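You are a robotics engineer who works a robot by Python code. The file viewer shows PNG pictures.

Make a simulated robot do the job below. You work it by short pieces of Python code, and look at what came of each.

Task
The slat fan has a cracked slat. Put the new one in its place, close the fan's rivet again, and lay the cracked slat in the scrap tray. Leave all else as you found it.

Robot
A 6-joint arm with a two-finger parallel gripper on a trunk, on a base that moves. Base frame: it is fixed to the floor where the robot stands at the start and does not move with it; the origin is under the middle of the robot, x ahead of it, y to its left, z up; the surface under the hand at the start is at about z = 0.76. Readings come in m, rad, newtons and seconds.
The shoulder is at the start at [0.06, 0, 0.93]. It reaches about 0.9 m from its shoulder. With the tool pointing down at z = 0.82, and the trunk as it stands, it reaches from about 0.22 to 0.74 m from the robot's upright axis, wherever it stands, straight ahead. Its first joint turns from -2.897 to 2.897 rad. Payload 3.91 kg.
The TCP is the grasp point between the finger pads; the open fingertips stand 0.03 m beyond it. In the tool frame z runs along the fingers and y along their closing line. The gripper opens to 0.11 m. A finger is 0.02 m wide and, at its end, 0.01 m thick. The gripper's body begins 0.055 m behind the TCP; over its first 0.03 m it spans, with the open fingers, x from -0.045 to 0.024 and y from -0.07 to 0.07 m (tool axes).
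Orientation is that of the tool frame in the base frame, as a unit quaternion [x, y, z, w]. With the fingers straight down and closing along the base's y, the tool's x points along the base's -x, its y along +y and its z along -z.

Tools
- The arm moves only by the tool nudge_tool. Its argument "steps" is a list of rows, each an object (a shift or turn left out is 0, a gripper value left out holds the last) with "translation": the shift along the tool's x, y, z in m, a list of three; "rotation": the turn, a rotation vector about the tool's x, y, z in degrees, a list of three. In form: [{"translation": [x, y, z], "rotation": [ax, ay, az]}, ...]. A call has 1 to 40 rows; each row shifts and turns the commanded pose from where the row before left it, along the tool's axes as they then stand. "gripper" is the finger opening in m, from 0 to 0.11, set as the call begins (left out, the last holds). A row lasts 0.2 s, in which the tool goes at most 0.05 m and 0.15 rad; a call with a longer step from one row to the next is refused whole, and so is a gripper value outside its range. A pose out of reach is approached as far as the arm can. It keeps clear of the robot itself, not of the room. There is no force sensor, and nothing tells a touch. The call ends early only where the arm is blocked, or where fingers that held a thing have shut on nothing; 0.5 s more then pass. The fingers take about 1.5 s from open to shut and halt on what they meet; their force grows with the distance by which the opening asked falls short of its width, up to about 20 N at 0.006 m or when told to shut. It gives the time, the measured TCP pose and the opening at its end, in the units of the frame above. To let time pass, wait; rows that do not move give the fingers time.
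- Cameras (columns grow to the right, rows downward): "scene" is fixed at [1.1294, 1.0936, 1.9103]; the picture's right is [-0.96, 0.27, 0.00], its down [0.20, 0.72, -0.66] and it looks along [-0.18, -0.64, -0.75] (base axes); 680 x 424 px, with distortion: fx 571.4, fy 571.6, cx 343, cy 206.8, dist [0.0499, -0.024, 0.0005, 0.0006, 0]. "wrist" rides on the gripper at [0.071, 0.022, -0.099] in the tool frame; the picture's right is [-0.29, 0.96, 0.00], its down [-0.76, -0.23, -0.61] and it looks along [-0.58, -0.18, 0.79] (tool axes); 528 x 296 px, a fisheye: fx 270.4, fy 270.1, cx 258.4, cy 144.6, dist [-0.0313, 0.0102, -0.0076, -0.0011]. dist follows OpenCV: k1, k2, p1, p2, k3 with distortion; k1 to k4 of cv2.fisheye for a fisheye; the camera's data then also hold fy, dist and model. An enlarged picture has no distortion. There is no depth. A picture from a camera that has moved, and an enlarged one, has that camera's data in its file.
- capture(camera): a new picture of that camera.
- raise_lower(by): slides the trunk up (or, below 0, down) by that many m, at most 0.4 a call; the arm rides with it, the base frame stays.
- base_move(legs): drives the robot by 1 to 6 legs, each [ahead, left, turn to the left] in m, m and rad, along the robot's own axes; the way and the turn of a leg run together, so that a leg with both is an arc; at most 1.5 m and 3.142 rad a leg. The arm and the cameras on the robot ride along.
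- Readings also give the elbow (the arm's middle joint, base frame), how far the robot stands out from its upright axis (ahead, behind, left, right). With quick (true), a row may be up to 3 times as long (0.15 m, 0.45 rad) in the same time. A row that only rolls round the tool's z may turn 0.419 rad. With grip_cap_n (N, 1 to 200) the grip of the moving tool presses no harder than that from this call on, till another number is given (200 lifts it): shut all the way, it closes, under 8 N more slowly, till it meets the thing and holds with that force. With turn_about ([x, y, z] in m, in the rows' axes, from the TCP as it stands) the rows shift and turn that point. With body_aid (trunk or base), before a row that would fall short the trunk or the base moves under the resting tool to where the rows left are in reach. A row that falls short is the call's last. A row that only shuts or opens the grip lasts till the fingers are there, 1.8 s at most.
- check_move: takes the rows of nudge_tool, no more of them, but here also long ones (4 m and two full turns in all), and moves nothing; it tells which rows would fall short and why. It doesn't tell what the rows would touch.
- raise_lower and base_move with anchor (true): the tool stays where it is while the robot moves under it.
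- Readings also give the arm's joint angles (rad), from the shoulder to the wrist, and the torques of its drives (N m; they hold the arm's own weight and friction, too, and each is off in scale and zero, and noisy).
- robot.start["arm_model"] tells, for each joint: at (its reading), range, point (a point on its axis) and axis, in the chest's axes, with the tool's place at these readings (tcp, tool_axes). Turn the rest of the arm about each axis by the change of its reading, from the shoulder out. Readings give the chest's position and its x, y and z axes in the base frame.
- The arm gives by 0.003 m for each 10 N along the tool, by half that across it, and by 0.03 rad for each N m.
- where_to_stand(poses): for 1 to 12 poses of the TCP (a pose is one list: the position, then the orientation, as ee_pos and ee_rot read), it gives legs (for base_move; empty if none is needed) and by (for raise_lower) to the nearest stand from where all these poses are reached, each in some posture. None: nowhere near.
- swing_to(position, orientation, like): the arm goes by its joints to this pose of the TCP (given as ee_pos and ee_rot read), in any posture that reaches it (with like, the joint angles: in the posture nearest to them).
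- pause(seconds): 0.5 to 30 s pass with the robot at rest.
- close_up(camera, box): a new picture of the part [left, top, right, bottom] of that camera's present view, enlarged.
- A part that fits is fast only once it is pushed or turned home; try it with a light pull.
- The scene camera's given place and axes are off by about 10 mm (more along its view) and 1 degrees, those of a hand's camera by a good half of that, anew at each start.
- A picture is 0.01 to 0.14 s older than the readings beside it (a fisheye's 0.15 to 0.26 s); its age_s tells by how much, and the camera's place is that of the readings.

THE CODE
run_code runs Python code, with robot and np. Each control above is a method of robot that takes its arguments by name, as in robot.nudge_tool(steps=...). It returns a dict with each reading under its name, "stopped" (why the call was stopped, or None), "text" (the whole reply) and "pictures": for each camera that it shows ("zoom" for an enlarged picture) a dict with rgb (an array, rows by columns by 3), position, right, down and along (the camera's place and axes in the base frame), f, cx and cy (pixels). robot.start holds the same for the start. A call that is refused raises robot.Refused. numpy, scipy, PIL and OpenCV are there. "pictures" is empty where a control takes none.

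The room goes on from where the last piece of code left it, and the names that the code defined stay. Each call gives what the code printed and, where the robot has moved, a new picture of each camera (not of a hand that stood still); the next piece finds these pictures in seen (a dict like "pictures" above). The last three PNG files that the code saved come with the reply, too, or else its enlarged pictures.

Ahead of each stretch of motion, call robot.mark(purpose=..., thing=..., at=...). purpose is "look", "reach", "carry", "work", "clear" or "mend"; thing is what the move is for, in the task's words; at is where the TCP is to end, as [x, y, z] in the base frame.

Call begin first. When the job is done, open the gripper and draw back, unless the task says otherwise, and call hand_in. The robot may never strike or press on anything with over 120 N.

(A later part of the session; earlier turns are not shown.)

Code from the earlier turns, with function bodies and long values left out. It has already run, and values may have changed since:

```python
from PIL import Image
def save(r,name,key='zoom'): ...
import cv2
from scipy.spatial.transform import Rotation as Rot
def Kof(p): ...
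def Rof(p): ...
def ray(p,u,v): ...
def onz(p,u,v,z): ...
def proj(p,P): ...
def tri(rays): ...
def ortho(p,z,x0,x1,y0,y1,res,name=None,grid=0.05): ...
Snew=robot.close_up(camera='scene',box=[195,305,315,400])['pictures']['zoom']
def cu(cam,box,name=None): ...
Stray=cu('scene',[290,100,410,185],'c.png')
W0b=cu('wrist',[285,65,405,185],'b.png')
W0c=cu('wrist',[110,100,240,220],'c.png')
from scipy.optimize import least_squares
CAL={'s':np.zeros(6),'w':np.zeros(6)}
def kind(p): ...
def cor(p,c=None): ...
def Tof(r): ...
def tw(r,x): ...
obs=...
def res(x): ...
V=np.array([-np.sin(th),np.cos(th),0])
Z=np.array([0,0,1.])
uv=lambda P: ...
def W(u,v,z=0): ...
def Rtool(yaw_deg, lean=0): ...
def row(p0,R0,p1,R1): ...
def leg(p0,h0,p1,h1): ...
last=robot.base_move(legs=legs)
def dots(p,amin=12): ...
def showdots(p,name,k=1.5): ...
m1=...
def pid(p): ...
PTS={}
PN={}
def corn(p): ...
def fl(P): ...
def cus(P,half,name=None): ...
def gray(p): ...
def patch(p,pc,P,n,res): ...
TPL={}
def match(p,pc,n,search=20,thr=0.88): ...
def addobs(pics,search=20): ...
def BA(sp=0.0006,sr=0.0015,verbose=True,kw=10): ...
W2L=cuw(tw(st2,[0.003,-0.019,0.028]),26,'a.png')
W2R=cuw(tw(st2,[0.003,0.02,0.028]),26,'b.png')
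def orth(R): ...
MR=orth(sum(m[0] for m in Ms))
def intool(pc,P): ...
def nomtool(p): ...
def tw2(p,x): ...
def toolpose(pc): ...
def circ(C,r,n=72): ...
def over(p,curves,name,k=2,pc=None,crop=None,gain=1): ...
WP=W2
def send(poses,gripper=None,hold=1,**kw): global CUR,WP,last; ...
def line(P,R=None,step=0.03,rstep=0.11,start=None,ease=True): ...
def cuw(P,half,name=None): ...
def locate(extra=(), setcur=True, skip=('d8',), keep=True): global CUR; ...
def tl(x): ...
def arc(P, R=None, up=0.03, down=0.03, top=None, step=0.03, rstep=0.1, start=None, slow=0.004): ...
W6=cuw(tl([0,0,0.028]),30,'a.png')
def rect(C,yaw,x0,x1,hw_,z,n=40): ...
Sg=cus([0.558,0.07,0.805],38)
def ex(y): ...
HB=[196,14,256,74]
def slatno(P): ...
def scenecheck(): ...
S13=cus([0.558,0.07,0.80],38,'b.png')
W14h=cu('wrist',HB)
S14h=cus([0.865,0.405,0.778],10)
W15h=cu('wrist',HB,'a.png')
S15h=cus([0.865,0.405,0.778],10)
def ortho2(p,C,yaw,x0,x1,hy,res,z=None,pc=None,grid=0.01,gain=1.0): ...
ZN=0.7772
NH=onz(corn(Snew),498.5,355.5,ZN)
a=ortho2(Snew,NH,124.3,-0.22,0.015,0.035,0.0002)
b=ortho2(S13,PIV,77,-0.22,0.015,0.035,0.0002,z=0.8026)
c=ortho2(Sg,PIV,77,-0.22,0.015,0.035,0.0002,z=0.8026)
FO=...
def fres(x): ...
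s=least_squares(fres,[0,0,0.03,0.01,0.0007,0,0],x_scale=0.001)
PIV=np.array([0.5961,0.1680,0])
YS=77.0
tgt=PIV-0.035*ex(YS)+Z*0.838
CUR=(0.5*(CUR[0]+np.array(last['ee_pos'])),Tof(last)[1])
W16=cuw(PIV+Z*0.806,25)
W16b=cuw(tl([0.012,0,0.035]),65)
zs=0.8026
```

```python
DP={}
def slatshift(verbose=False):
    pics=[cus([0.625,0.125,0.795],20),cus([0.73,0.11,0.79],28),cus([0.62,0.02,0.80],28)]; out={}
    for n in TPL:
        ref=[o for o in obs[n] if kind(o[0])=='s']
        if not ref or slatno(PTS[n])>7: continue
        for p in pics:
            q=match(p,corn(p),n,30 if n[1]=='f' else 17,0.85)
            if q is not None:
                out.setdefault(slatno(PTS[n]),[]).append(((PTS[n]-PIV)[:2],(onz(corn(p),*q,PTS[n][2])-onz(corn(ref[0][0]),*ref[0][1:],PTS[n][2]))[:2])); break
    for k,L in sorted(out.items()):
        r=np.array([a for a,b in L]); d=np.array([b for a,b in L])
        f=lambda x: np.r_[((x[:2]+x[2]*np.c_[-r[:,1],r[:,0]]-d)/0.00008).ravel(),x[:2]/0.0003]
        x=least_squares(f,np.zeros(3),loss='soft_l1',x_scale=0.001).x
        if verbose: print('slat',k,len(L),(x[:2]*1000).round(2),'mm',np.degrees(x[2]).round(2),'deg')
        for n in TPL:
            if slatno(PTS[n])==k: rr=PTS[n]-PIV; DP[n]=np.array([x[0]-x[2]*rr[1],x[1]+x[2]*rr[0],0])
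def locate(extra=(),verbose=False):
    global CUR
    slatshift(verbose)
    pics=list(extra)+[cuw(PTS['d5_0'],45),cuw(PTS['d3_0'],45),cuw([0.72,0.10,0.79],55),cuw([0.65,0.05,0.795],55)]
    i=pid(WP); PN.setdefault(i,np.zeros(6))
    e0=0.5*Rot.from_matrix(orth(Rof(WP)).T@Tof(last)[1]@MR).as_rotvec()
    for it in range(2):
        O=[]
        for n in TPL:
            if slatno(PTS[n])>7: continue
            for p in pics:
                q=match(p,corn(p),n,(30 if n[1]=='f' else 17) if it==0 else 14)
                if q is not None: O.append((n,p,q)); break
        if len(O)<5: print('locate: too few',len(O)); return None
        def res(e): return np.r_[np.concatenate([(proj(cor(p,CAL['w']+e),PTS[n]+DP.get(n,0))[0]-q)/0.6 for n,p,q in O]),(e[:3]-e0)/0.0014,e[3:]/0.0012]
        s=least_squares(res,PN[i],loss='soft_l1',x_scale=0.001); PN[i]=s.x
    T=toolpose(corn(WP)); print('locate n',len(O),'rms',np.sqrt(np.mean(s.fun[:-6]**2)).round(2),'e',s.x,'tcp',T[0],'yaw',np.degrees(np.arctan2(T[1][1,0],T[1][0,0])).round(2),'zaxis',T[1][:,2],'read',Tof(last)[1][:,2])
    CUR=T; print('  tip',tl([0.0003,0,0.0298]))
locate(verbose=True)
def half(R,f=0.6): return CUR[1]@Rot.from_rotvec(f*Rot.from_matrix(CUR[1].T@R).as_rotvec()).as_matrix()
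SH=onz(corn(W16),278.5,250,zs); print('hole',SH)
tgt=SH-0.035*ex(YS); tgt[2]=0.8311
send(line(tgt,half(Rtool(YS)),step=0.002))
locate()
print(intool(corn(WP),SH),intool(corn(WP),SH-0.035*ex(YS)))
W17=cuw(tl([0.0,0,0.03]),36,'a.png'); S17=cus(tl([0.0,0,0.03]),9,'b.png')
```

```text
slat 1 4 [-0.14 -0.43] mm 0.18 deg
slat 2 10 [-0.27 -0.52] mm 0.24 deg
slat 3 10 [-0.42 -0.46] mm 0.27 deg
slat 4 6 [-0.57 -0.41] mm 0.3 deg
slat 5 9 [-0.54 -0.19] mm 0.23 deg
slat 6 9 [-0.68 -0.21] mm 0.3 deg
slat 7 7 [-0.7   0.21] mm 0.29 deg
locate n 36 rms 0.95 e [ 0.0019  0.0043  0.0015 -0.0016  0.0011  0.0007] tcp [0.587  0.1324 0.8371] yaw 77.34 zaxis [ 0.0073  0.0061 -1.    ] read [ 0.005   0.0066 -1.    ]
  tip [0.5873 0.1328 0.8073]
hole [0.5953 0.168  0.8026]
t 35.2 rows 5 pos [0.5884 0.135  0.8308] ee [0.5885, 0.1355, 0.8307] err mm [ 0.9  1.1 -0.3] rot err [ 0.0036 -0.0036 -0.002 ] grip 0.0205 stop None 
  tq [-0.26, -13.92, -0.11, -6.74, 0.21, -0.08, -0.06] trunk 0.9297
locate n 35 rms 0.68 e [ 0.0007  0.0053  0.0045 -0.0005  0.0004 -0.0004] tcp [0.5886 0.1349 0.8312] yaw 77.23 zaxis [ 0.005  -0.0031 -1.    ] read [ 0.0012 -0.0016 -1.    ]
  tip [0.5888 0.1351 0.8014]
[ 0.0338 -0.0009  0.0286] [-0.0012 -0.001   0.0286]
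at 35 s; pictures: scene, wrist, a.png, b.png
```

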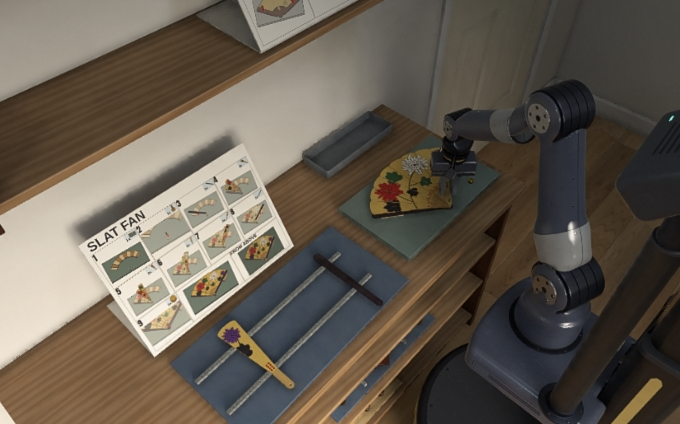

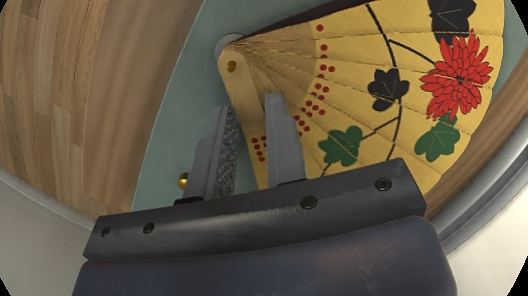

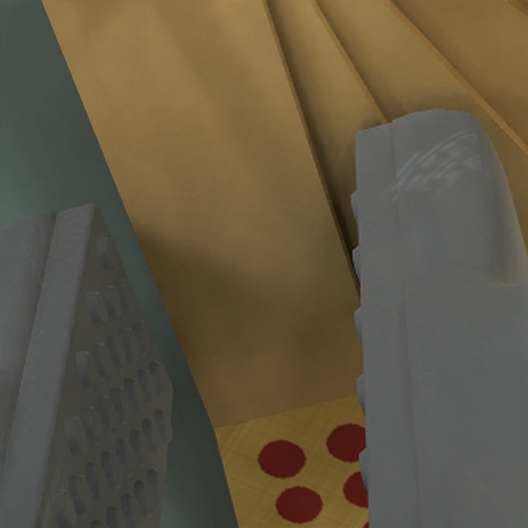

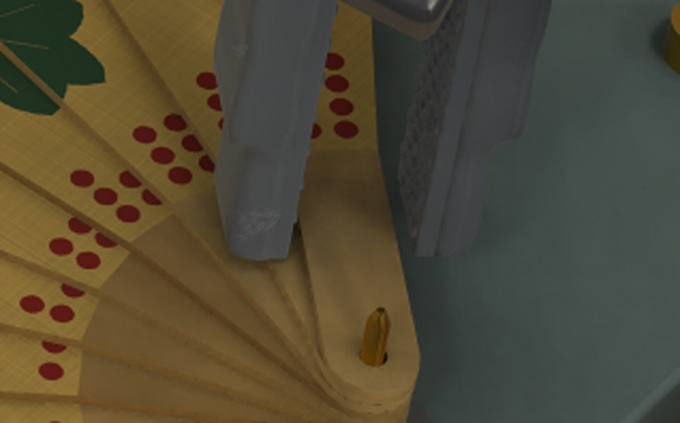

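```python
send([(tl([0,-0.0009,0.0002]),CUR[1])],gripper=0.0,hold=2)
locate(verbose=True)
print(intool(corn(WP),SH),intool(corn(WP),SH-0.035*ex(YS)))
HS=[203,32,263,92]
W18=cuw(tl([0.0,0,0.03]),30); S18=cus(tl([0.0,0,0.03]),9,'b.png'); W18h=cu('wrist',HS,'c.png'); SLATGRIP=(CUR,WP,W18h,W18)
def tline(a,b,n=12): return [tl(np.array(a)+(np.array(b)-np.array(a))*t) for t in np.linspace(0,1,n)]
over(W18,[tline([0.025,s*0.008,z],[-0.012,s*0.008,z],20) for z in (0.0298,0.0278) for s in (-1,1)],'a.png',gain=1.3);
```

```text
t 36.2 rows 3 pos [0.5885 0.1341 0.8303] ee [0.5878, 0.1362, 0.8309] err mm [ 0.9 -1.  -0.7] rot err [ 0.0031 -0.0005  0.0008] grip 0.015 stop None 
  tq [-0.49, -13.76, -0.26, -5.88, -0.06, 0.18, 0.0] trunk 0.9298
slat 1 4 [-0.11 -0.37] mm 0.19 deg
slat 2 10 [-0.2 -0.4] mm 0.21 deg
slat 3 10 [-0.26 -0.21] mm 0.17 deg
slat 4 6 [-0.31 -0.14] mm 0.16 deg
slat 5 9 [-0.22  0.06] mm 0.08 deg
slat 6 9 [-0.25  0.06] mm 0.11 deg
slat 7 9 [-0.49  0.06] mm 0.19 deg
locate n 35 rms 0.52 e [ 0.0024  0.0016 -0.0011 -0.0016  0.0003  0.0003] tcp [0.5873 0.1346 0.8301] yaw 77.29 zaxis [ 0.0035 -0.0011 -1.    ] read [ 0.0012 -0.0016 -1.    ]
  tip [0.5875 0.1349 0.8003]
[0.0343 0.0004 0.0275] [-0.0007  0.0002  0.0275]
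at 36 s; pictures: scene, wrist, b.png, c.png, a.png
```

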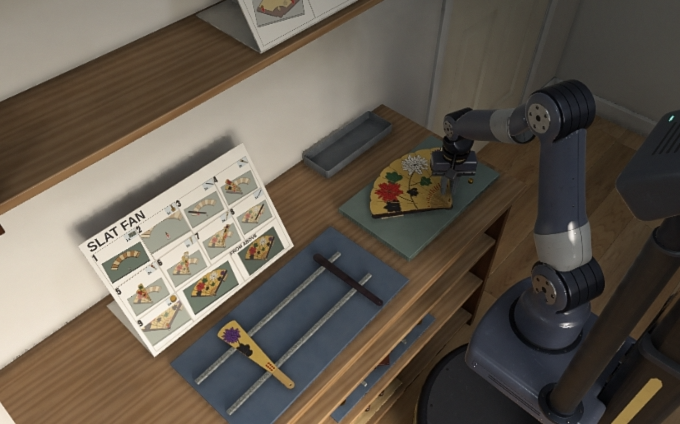

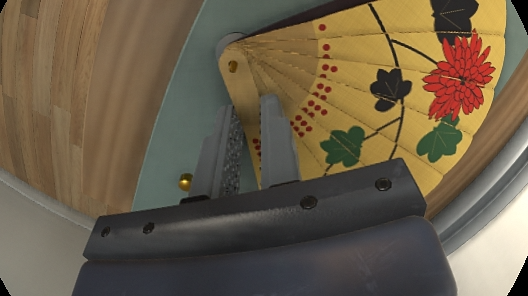

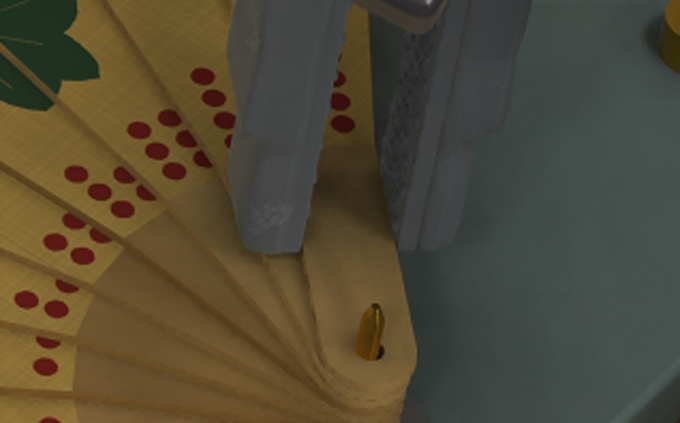

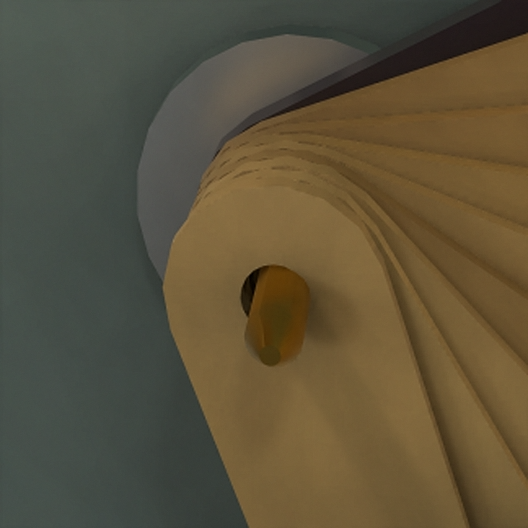

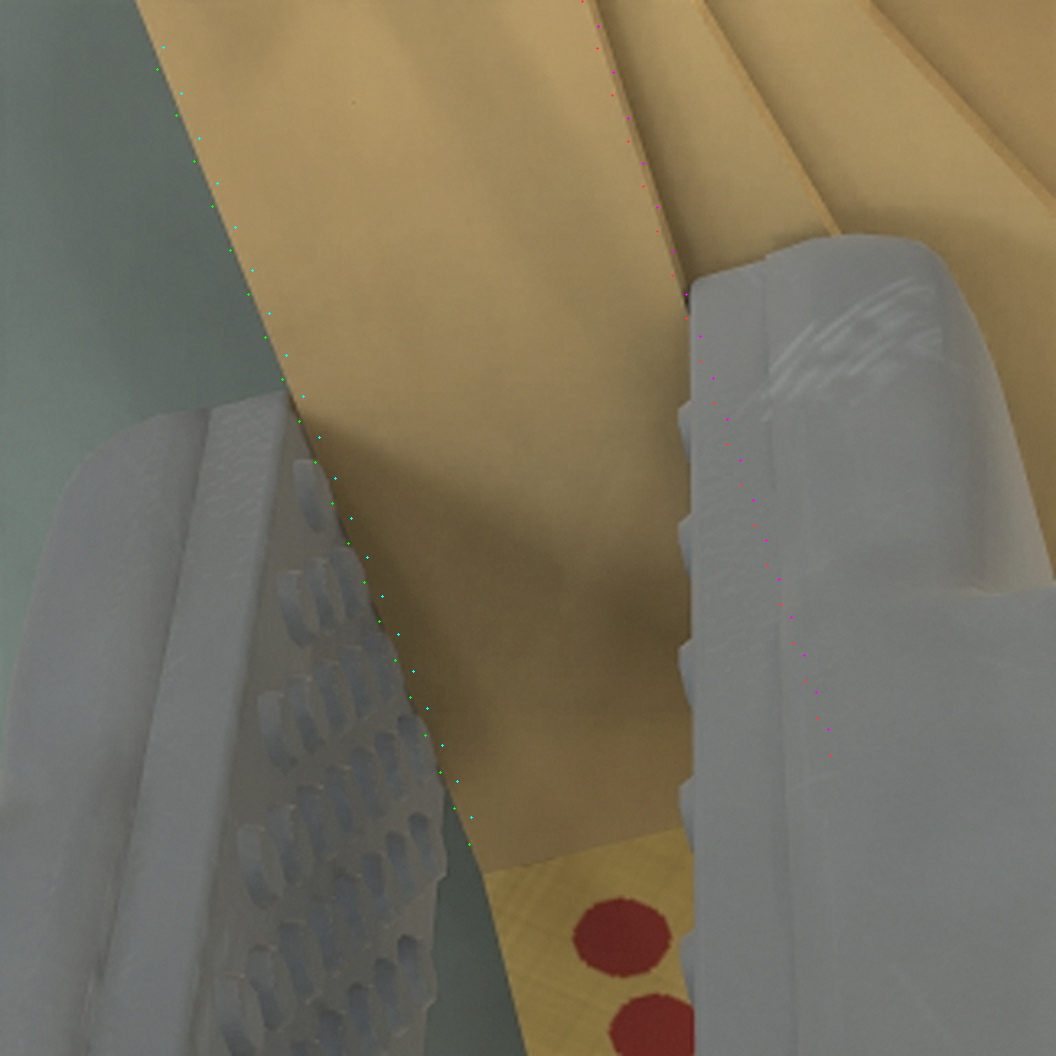

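```python
tgt=CUR[0]+[0.0003,0,0.019]
robot.mark(purpose='carry',thing="the cracked slat",at=fl(tgt))
send(line(tgt,step=0.002,ease=False))
locate(verbose=True)
W19h=cu('wrist',HS,'a.png'); S19=cus([0.558,0.07,0.81],38,'b.png'); S19p=cus(PIV+Z*0.812,9,'c.png')
TR=[onz(corn(Stray),*q,0.7955) for q in ((433,53),(551,119),(229,357),(108,274))]
for P in TR: print(P,uv(P))
print([uv(onz(corn(Stray),*q,0.7605)) for q in ((549,160),(229,393),(109,315),(499,19),(0,364))])
```

```text
t 38.6 rows 11 pos [0.5876 0.1355 0.8501] ee [0.5887, 0.1357, 0.8488] err mm [0.  0.8 1. ] rot err [ 0.0018 -0.      0.0009] grip 0.015 stop None 
  tq [-0.88, -12.94, -0.25, -7.34, 0.2, -0.12, 0.02] trunk 0.9298
slat 1 4 [-0.14 -0.43] mm 0.18 deg
slat 2 10 [-0.27 -0.51] mm 0.24 deg
slat 3 10 [-0.42 -0.47] mm 0.28 deg
slat 4 6 [-0.57 -0.42] mm 0.31 deg
slat 5 9 [-0.55 -0.19] mm 0.23 deg
slat 6 9 [-0.72 -0.22] mm 0.32 deg
slat 7 10 [-1.05  0.04] mm 0.42 deg
locate n 39 rms 1.13 e [ 0.0005  0.0039  0.0004 -0.0006 -0.0002  0.0014] tcp [0.5873 0.1349 0.8488] yaw 77.35 zaxis [ 0.005  -0.0019 -1.    ] read [ 0.  0. -1.]
  tip [0.5875 0.1352 0.819 ]
[ 0.6935 -0.2573  0.7955] [ 0.4466 -0.5896  0.7955]
[ 0.6416 -0.1786  0.7955] [ 0.4451 -0.4954  0.7955]
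[ 0.88   -0.0249  0.7955] [ 0.7287 -0.4938  0.7955]
[ 0.9316 -0.1081  0.7955] [ 0.7276 -0.5917  0.7955]
[array([ 0.442 , -0.4963,  0.7605]), array([ 0.7243, -0.4986,  0.7605]), array([ 0.7263, -0.5943,  0.7605]), array([ 0.3561, -0.6099,  0.7605]), array([ 0.798 , -0.6105,  0.7605])]
at 39 s; pictures: scene, wrist, a.png, b.png, c.png
```

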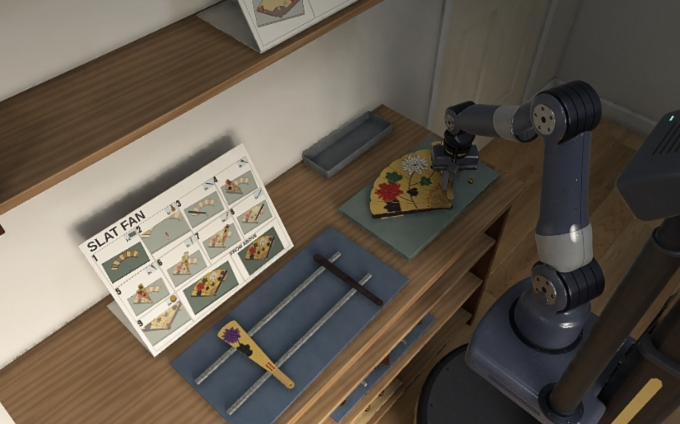

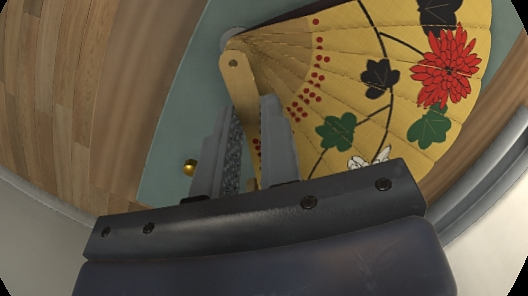

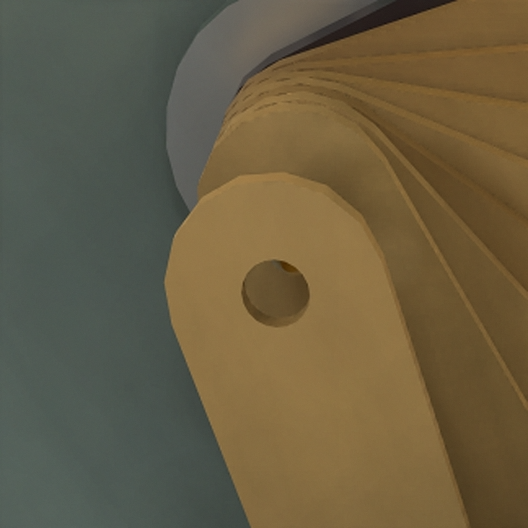

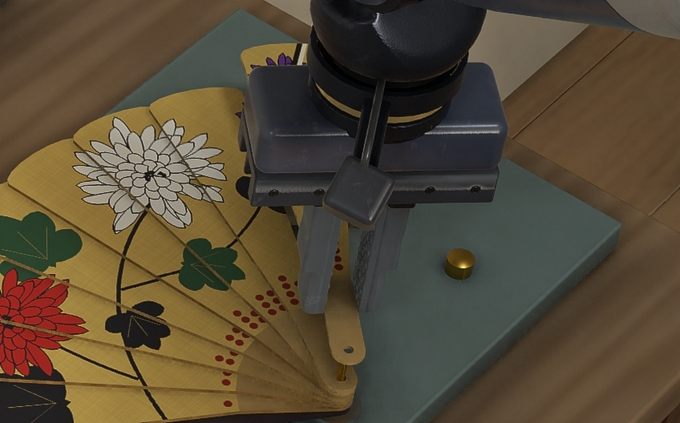

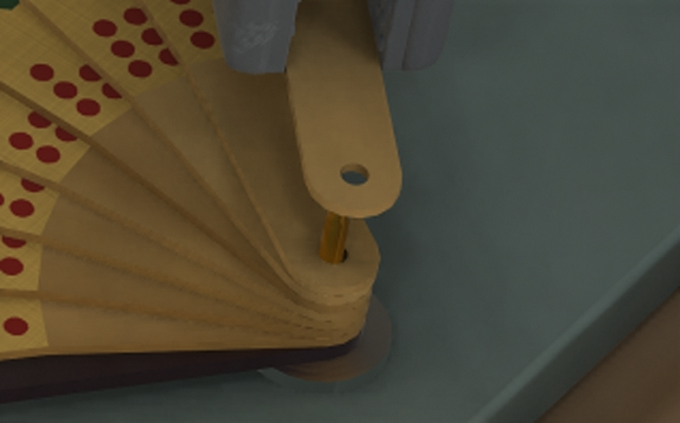

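```python
def rows_of(poses):
    p,R=CUR; rows=[]
    for q,Q in poses: rows.append(row(p,R,q,Q)); p,R=q,Q
    return rows
CUR=(CUR[0],Tof(last)[1])
for lean in (6,8,10,12):
    R=Rtool(32.5,-lean); tip=W(0.652,-0.541,0.7835); tgt=tip-R[:,2]*0.03
    path=arc(tgt,R,top=0.885,step=0.035)
    print(lean,tgt,robot.check_move(steps=rows_of(path+[(tgt-Z*0.016,R)]))['text'])
for q,Q in path: print(uv(q+Q@[0.043,0,0.03]),uv(q+Q@[-0.175,0.025,0.03]),uv(q+Q@[-0.175,-0.025,0.03]))
```

```text
6 [ 0.8389 -0.1033  0.8133] would fall short: row 13, 14 (row 13: joint 3 at its end (1 is at the shoulder); short by 0.016 m and 0.035 rad; no clear posture reaches the last pose from here; it does with the base 0.1 m ahead and 0.0 to the left; it does with the tool turned by [-0.122, -0.506, 0.035] rad about the base axes; with body_aid the robot looks for a place from which the rows are in reach)
8 [ 0.8383 -0.1024  0.8132] would fall short: row 13, 14 (row 13: joint 3 at its end (1 is at the shoulder); short by 0.007 m and 0.017 rad; the last pose is in reach with the trunk moved by 0.05 m; with body_aid the robot looks for a place from which the rows are in reach)
10 [ 0.8378 -0.1016  0.813 ] every row is in reach
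12 [ 0.8372 -0.1007  0.8128] every row is in reach
[ 0.5984 -0.1715  0.824 ] [ 0.461  -0.3426  0.824 ] [ 0.4258 -0.307   0.824 ]
[ 0.5985 -0.1718  0.8332] [ 0.4609 -0.3427  0.8332] [ 0.4258 -0.3072  0.8332]
[ 0.6011 -0.1804  0.8461] [ 0.4604 -0.3488  0.8467] [ 0.4259 -0.3126  0.8464]
[ 0.6099 -0.2099  0.8512] [ 0.4589 -0.3691  0.8534] [ 0.4268 -0.3308  0.8523]
[ 0.6202 -0.2453  0.8527] [ 0.4576 -0.3926  0.8566] [ 0.4285 -0.3521  0.8545]
[ 0.6303 -0.281   0.8532] [ 0.4571 -0.4156  0.8586] [ 0.4311 -0.373   0.8555]
[ 0.6402 -0.3169  0.8534] [ 0.4572 -0.4379  0.8598] [ 0.4345 -0.3935  0.8557]
[ 0.6498 -0.353   0.8534] [ 0.4581 -0.4597  0.8605] [ 0.4389 -0.4138  0.8554]
[ 0.659  -0.3889  0.8532] [ 0.4599 -0.4807  0.8607] [ 0.4442 -0.4336  0.8545]
[ 0.6681 -0.4251  0.8527] [ 0.4625 -0.5014  0.8602] [ 0.4505 -0.4534  0.853 ]
[ 0.6768 -0.4613  0.8516] [ 0.466  -0.5217  0.8587] [ 0.4577 -0.4731  0.8505]
[ 0.6852 -0.4971  0.8488] [ 0.4704 -0.5415  0.8553] [ 0.4658 -0.4926  0.846 ]
[ 0.6928 -0.531   0.8387] [ 0.4754 -0.56    0.8443] [ 0.4743 -0.5111  0.8341]
[ 0.6949 -0.5407  0.8134] [ 0.4769 -0.5653  0.8186] [ 0.4769 -0.5164  0.8082]
[ 0.695  -0.541   0.7974] [ 0.477  -0.5654  0.8026] [ 0.477  -0.5165  0.7922]
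[ 0.695  -0.541   0.7884] [ 0.477  -0.5655  0.7936] [ 0.477  -0.5165  0.7832]
[ 0.695  -0.541   0.7835] [ 0.477  -0.5655  0.7887] [ 0.477  -0.5165  0.7783]
at 39 s; pictures: scene, wrist
```

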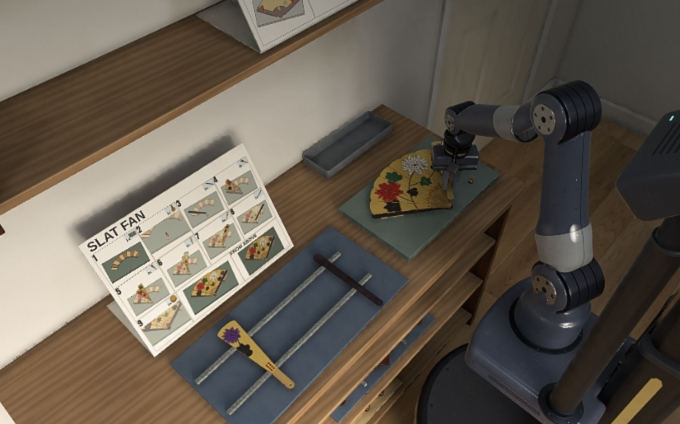

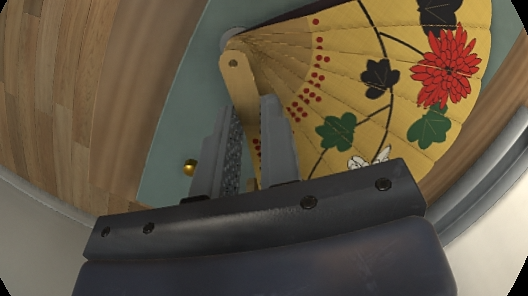

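```python
RT=Rtool(32.5,-12); tip=W(0.652,-0.541,0.7835); tgt=tip-RT[:,2]*0.03
robot.mark(purpose='carry',thing="the cracked slat",at=fl(tgt-Z*0.014))
send(arc(tgt,RT,top=0.875,step=0.03,rstep=0.08))
W20h=cu('wrist',HS); print(cv2.phaseCorrelate(gray(W19h)[170:420,130:400].copy(),gray(W20h)[170:420,130:400].copy()))
S20=cu('scene',[290,100,410,185],'a.png'); W20=cu('wrist',[110,0,390,200],'b.png'); S20f=cus([0.58,0.07,0.80],38,'c.png')
```

```text
t 42.7 rows 19 pos [ 0.8365 -0.1028  0.8133] ee [0.8385, -0.1011, 0.8129] err mm [-0.7 -2.1  0.5] rot err [-0.0001 -0.003  -0.0003] grip 0.015 stop None 
  tq [-0.84, -26.22, -0.01, -8.94, 0.07, -0.24, -0.01] trunk 0.9285
((0.0881951352322119, 0.7045588085819361), 0.6301728036385995)
at 43 s; pictures: scene, wrist, a.png, b.png, c.png
```

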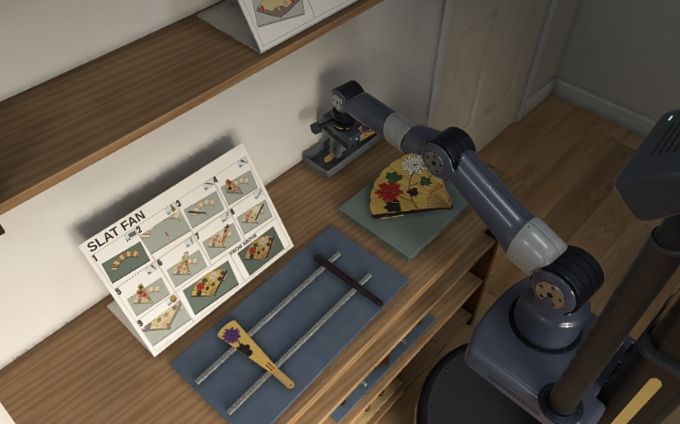

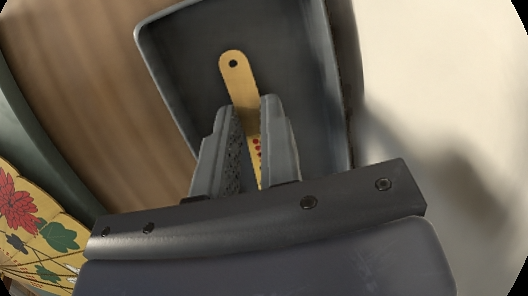

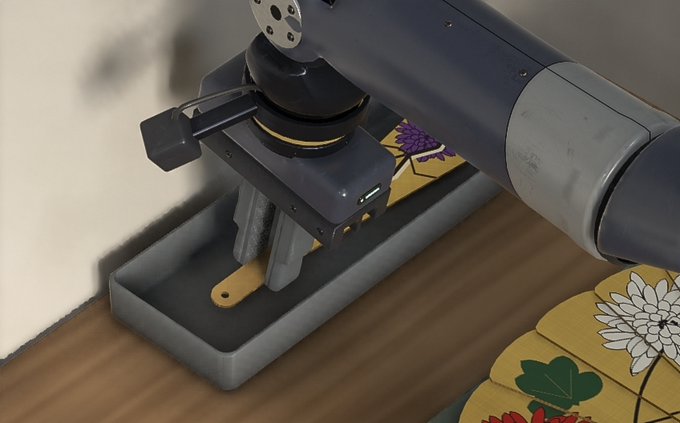

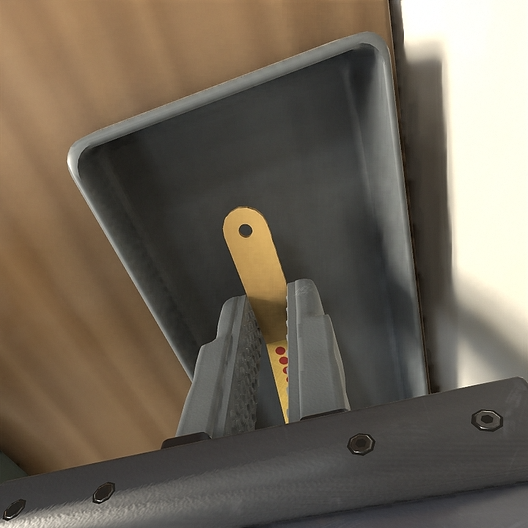

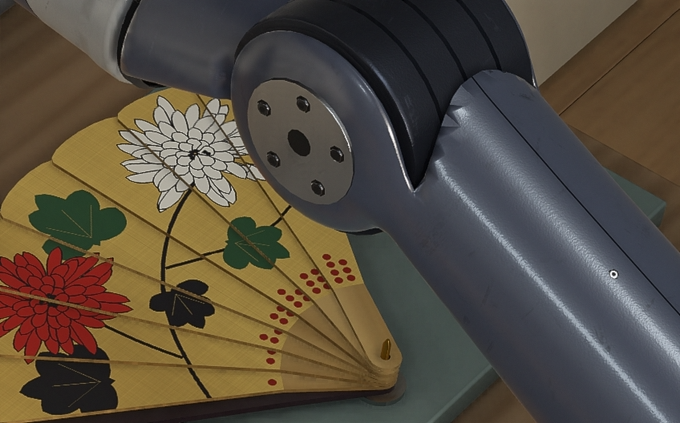

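```python
print(tri([ray(corn(S20),229,357),ray(corn(W20),72,148)]),tri([ray(corn(S20),110,274),ray(corn(W20),383,38)]),tri([ray(corn(S20),225,294.5),ray(corn(W20),245.5,231)]))
tgt=CUR[0]-Z*0.013
robot.mark(purpose='carry',thing="the cracked slat",at=fl(tgt))
send(line(tgt,step=0.004),hold=0)
S21a=cu('scene',[290,100,410,185],'a.png')
robot.mark(purpose='clear',thing="the cracked slat",at=fl(tgt))
send([],gripper=0.026,hold=1)
S21=cu('scene',[290,100,410,185],'b.png'); W21=cu('wrist',[110,0,390,200],'c.png')
```

```text
(array([ 0.8797, -0.0346,  0.7856]), [0.001940200009830684, 0.0019402000098307137]) (array([ 0.9303, -0.1148,  0.7898]), [0.0011793381490088123, 0.001179338149008974]) (array([ 0.867 , -0.0906,  0.7805]), [0.0002888407360877143, 0.00028884073608773455])
t 43.8 rows 4 pos [ 0.838  -0.1023  0.7989] ee [0.8378, -0.1015, 0.8003] err mm [ 1.6  0.5 -1.4] rot err [-0.0014  0.0013  0.0016] grip 0.015 stop None 
  tq [-1.08, -25.85, -0.08, -9.04, 0.08, -0.28, 0.02] trunk 0.9285
t 44.4 rows 1 pos [ 0.8381 -0.1017  0.799 ] ee [0.8389, -0.1015, 0.8002] err mm [0.  0.6 0.1] rot err [ 0.0009 -0.0003 -0.0001] grip 0.0257 stop None 
  tq [-0.93, -25.48, -0.17, -8.76, 0.14, -0.26, -0.04] trunk 0.9285
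at 44 s; pictures: scene, wrist, a.png, b.png, c.png
```

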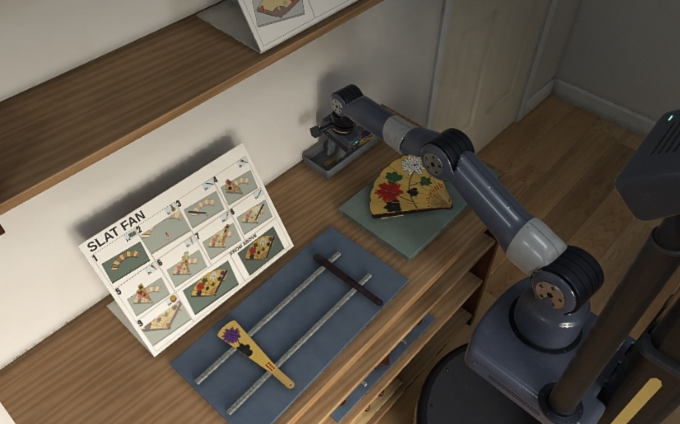

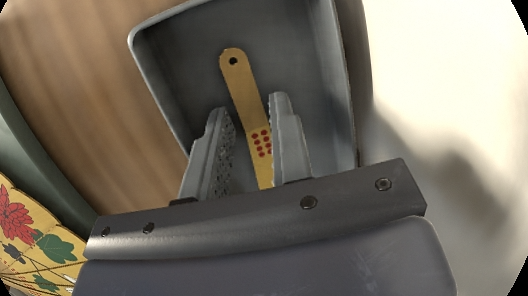

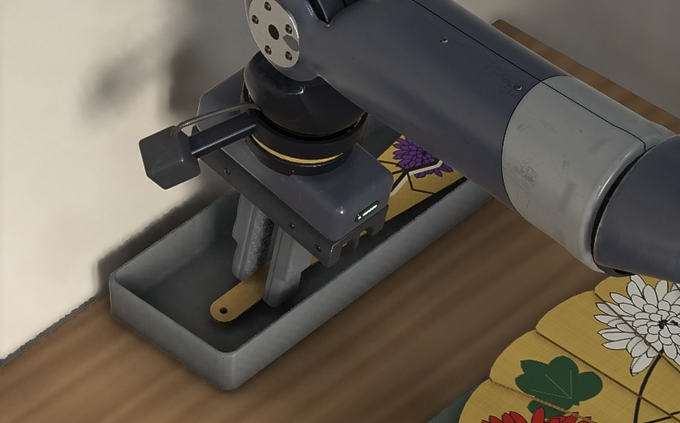

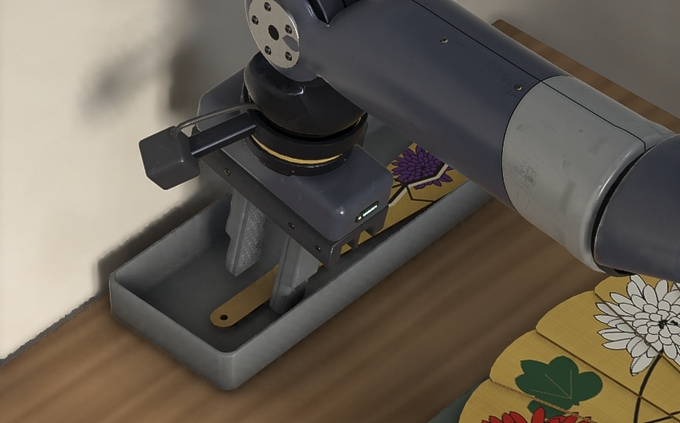

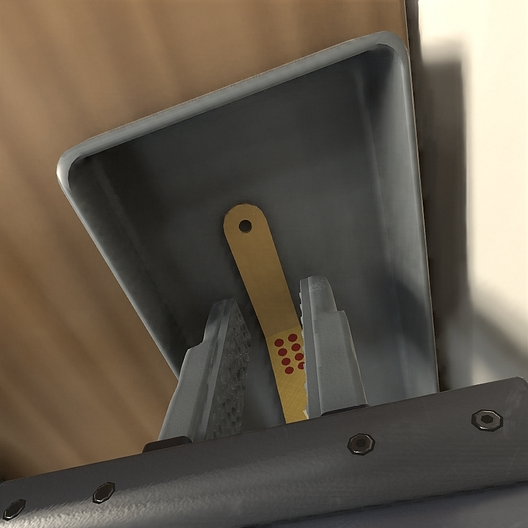

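```python
from scipy.special import comb
def bez(C,wts,R,step=0.035,rstep=0.10,slow=0.004):
    p0,R0=CUR; C=np.array([p0]+list(C)); m=len(C)-1; t=np.linspace(0,1,2001)
    B=np.array([comb(m,i)*t**i*(1-t)**(m-i) for i in range(m+1)]).T; X=B@C; w=B@np.r_[0,wts]
    rv=Rot.from_matrix(R0.T@R).as_rotvec()
    ds=np.linalg.norm(np.diff(X,axis=0),axis=1); s=np.r_[0,np.cumsum(ds)]; e=np.minimum(s,s[-1]-s)[1:]
    tau=np.r_[0,np.cumsum(np.maximum(ds/np.minimum(step,slow+0.6*e),np.diff(w)*np.linalg.norm(rv)/rstep))]; n=int(np.ceil(tau[-1]))
    idx=[min(int(np.searchsorted(tau,tau[-1]*k/n)),2000) for k in range(1,n)]+[2000]
    return [(X[i],R0@Rot.from_rotvec(rv*w[i]).as_matrix()) for i in idx]
def avgcur():
    global CUR
    a=nomtool(WP); b=Tof(last); CUR=(0.5*(a[0]+b[0]),orth(a[1]+b[1]))
avgcur()
YN=124.3
tgt=NH-0.035*ex(YN); tgt[2]=0.820
a=CUR[0]+Z*0.075+V*0.008; via=W(0.72,-0.17,0.885); b=tgt+Z*0.05
path=bez([a,a,a,via,via,b,b,tgt],[0,0,0,0.4,0.6,1,1,1],Rtool(YN),step=0.042)
print(np.array([uv(p) for p,_ in path]).round(3).tolist())
r=robot.check_move(steps=rows_of(path)); print(r['text'])
if 'every row' in r['text']:
    robot.mark(purpose='reach',thing="the new slat",at=fl(tgt))
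    send(path)
    W22=cuw(tl([0.01,0,0.04]),70,'a.png'); W22h=cuw(NH,25); S22=cus(NH-0.025*ex(YN)+Z*0.005,16,'b.png'); S22f=cus([0.58,0.07,0.80],38,'c.png')
```

```text
[[0.653, -0.536, 0.805], [0.653, -0.535, 0.815], [0.653, -0.532, 0.834], [0.656, -0.515, 0.86], [0.666, -0.476, 0.87], [0.68, -0.436, 0.874], [0.697, -0.399, 0.876], [0.716, -0.364, 0.877], [0.739, -0.332, 0.878], [0.764, -0.303, 0.879], [0.792, -0.277, 0.879], [0.823, -0.254, 0.878], [0.858, -0.234, 0.878], [0.896, -0.216, 0.877], [0.935, -0.201, 0.876], [0.975, -0.189, 0.874], [1.016, -0.18, 0.872], [1.057, -0.172, 0.87], [1.098, -0.167, 0.867], [1.14, -0.163, 0.863], [1.181, -0.16, 0.856], [1.211, -0.159, 0.847], [1.224, -0.158, 0.835], [1.225, -0.158, 0.825], [1.225, -0.158, 0.82]]
every row is in reach
t 50.6 rows 26 pos [1.1182 0.5243 0.8215] ee [1.1184, 0.5251, 0.8224] err mm [-0.4 -0.7  1.5] rot err [0.0028 0.0006 0.0055] grip 0.0257 stop None 
  tq [-0.15, -23.31, -0.17, -7.97, 0.09, -0.17, 0.01] trunk 0.9288
at 51 s; pictures: scene, wrist, a.png, b.png, c.png
```

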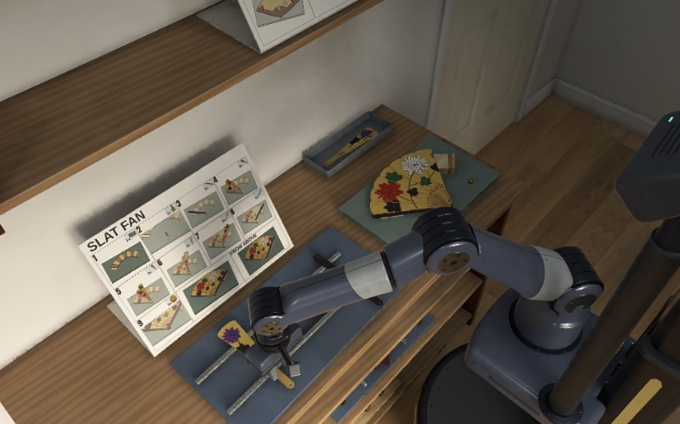

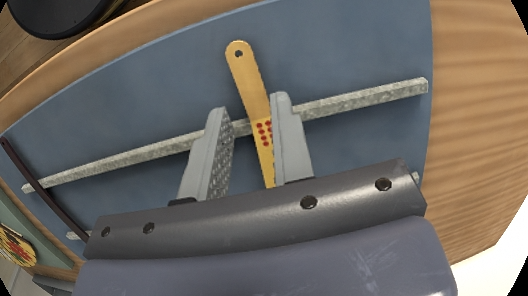

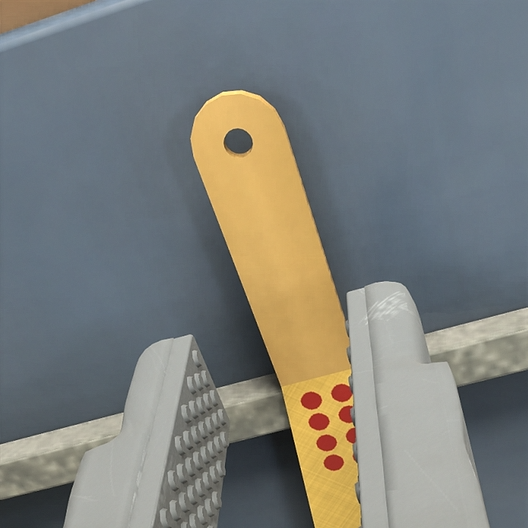

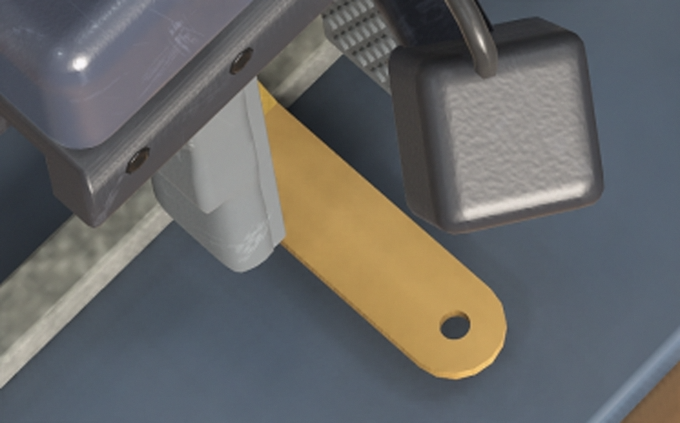

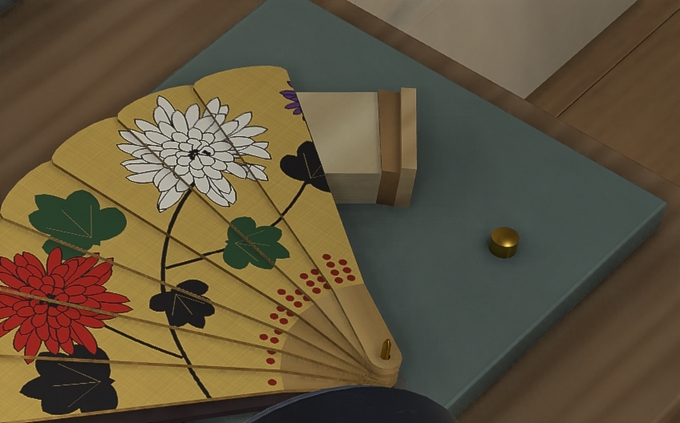

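```python
avgcur(); PN[pid(WP)]=np.r_[Rot.from_matrix(orth(Rof(WP)).T@CUR[1]@MR).as_rotvec(),0,0,0]; CUR=toolpose(corn(WP))
rad=[np.mean([np.linalg.norm((PTS[n]-PIV)[:2]) for n in m1 if n.endswith('_%d'%j)]) for j in range(4)]; print(rad)
RD=np.sqrt(np.array(rad)**2-0.00315**2)
W22d=cuw(NH-0.06*ex(YN),28)
dd=showdots(W22d,'a.png'); print([(round(a,1),round(b,1),c) for a,b,c in dd])
Image.fromarray(W22h['rgb']).resize((1056,1056),Image.BICUBIC).save('b.png')
S22t=cu('scene',[290,100,410,185],'c.png')
```

```text
[np.float64(0.05285594747063407), np.float64(0.058316276096573166), np.float64(0.06397209587330693), np.float64(0.06937128753983224)]
[(np.float64(292.6), np.float64(200.7), np.int64(1290)), (np.float64(227.4), np.float64(217.1), np.int64(1299)), (np.float64(301.5), np.float64(246.9), np.int64(785)), (np.float64(243.8), np.float64(262.5), np.int64(1236)), (np.float64(313.5), np.float64(292.4), np.int64(512)), (np.float64(260.3), np.float64(308.0), np.int64(1170)), (np.float64(275.6), np.float64(350.5), np.int64(1113)), (np.float64(319.0), np.float64(340.0), np.int64(25))]
at 51 s; pictures: a.png, b.png, c.png
```

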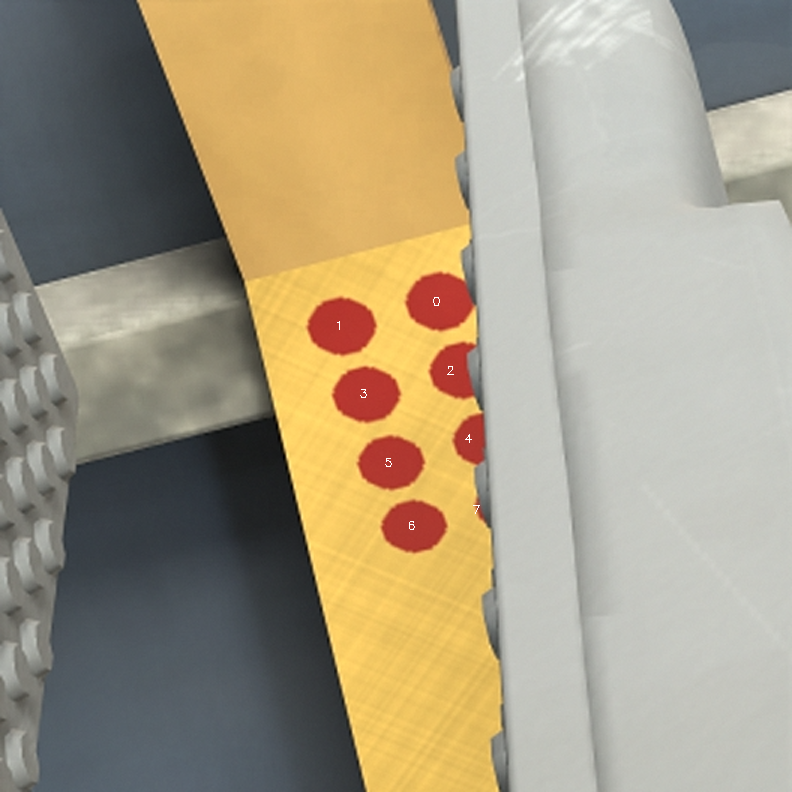

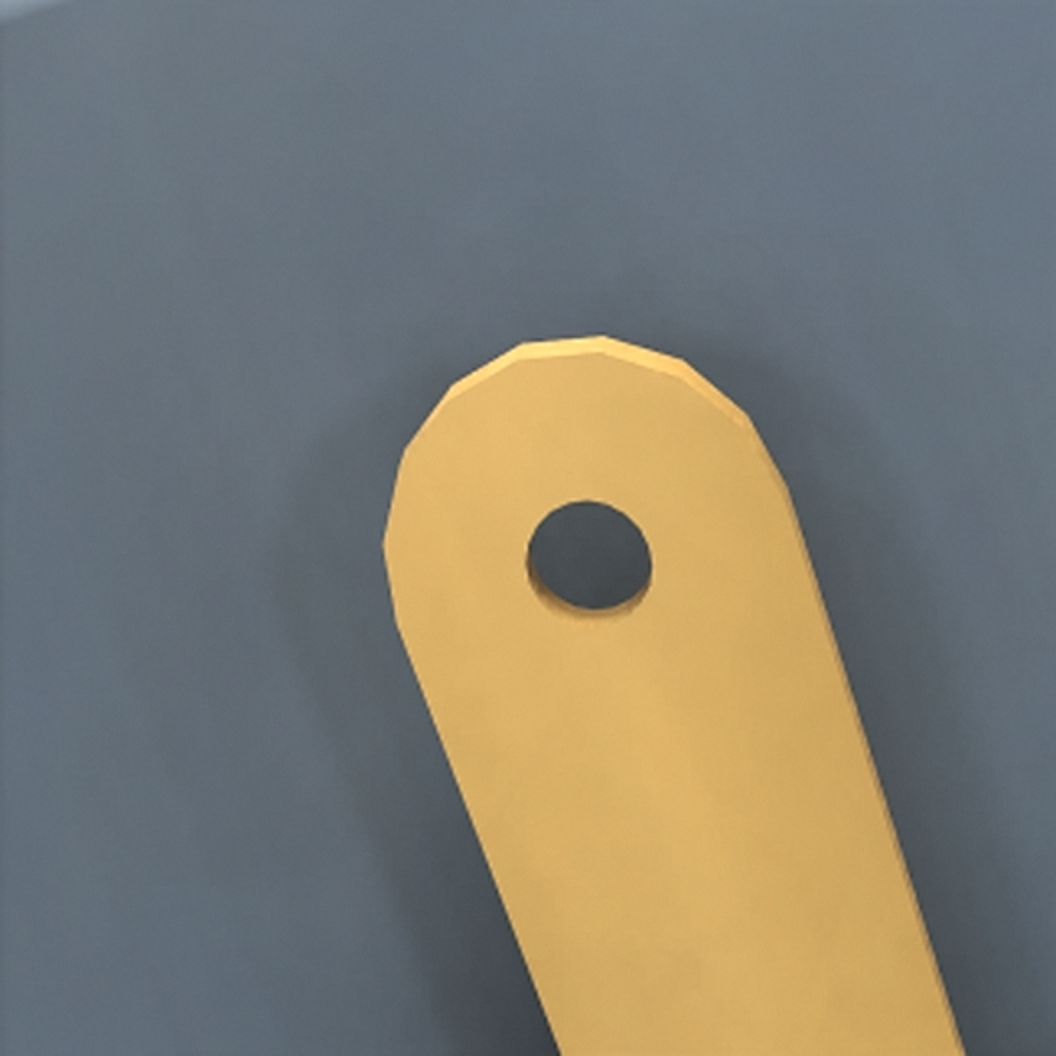

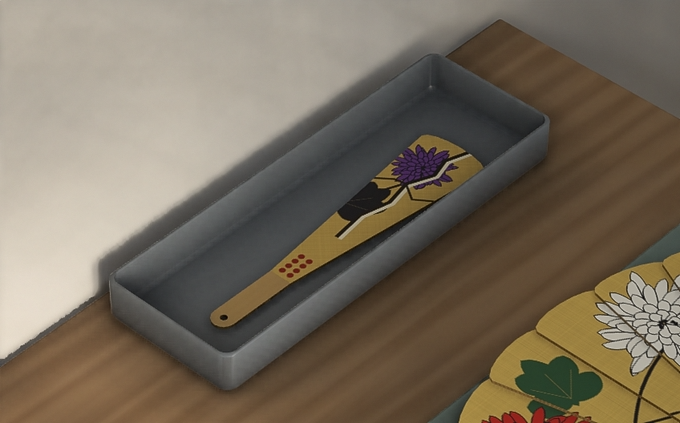

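```python
def fitslat(ph,hole,pd,ds,x0):
    # ds: (u,v,j,side) side -1 = tool -y
    def f(x):
        e=ex(x[3]); n=ex(x[3]-90); r=list(proj(corn(ph),x[:3])[0]-hole)
        for u,v,j,sd in ds: r+=list(proj(corn(pd),x[:3]-RD[j]*e+sd*0.00315*n)[0]-[u,v])
        return r
    s=least_squares(f,x0,x_scale=[.001,.001,.001,1]); print('slat',s.x,np.round(s.fun,1),'in tool',intool(corn(ph),s.x[:3]),intool(corn(ph),s.x[:3]-0.035*ex(s.x[3])))
    return s.x
sx=fitslat(W22h,(294,280),W22d,[(*dd[1][:2],0,-1),(*dd[3][:2],1,-1),(*dd[5][:2],2,-1),(*dd[6][:2],3,-1),(*dd[0][:2],0,1)],np.r_[NH,YN])
print(CUR[0],np.degrees(np.arctan2(CUR[1][1,0],CUR[1][0,0])),CUR[1][:,2])
tgt=sx[:3]-0.035*ex(sx[3])+Z*0.0279
robot.mark(purpose='reach',thing="the new slat",at=fl(tgt))
send(line(tgt,half(Rtool(sx[3]),0.8),step=0.004),gripper=0.022)
def settle():
    global CUR
    avgcur(); PN[pid(WP)]=np.r_[Rot.from_matrix(orth(Rof(WP)).T@CUR[1]@MR).as_rotvec(),0,0,0]; CUR=toolpose(corn(WP))
    print('cur',CUR[0],np.degrees(np.arctan2(CUR[1][1,0],CUR[1][0,0])),CUR[1][:,2])
settle()
W23h=cu('wrist',HS); W23d=cu('wrist',[232,115,292,175]); dd=showdots(W23d,'a.png'); Image.fromarray(W23h['rgb']).resize((1056,1056),Image.BICUBIC).save('b.png'); S23=cus(NH-0.025*ex(YN)+Z*0.005,16,'c.png')
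```

```text
slat [  1.1007   0.5542   0.7773 124.3018] [ 0.1  0.2 -0.1 -0.8  0.1 -0.   0.2  0.6  0.2  0.7 -0.4 -0.6] in tool [0.0345 0.0023 0.0443] [-0.0005  0.0024  0.0443]
[1.1183 0.5243 0.8215] 124.06849042366645 [-0.0027 -0.001  -1.    ]
t 52.1 rows 6 pos [1.1206 0.5244 0.805 ] ee [1.1197, 0.5239, 0.8042] err mm [ 0.2 -0.9 -0.1] rot err [-0.0003  0.0023 -0.0027] grip 0.0223 stop None 
  tq [-0.92, -23.42, -0.14, -8.02, 0.09, -0.1, -0.01] trunk 0.9288
cur [1.1208 0.5244 0.8051] 124.35828087079177 [ 0.001   0.0022 -1.    ]
at 52 s; pictures: scene, wrist, a.png, b.png, c.png
```

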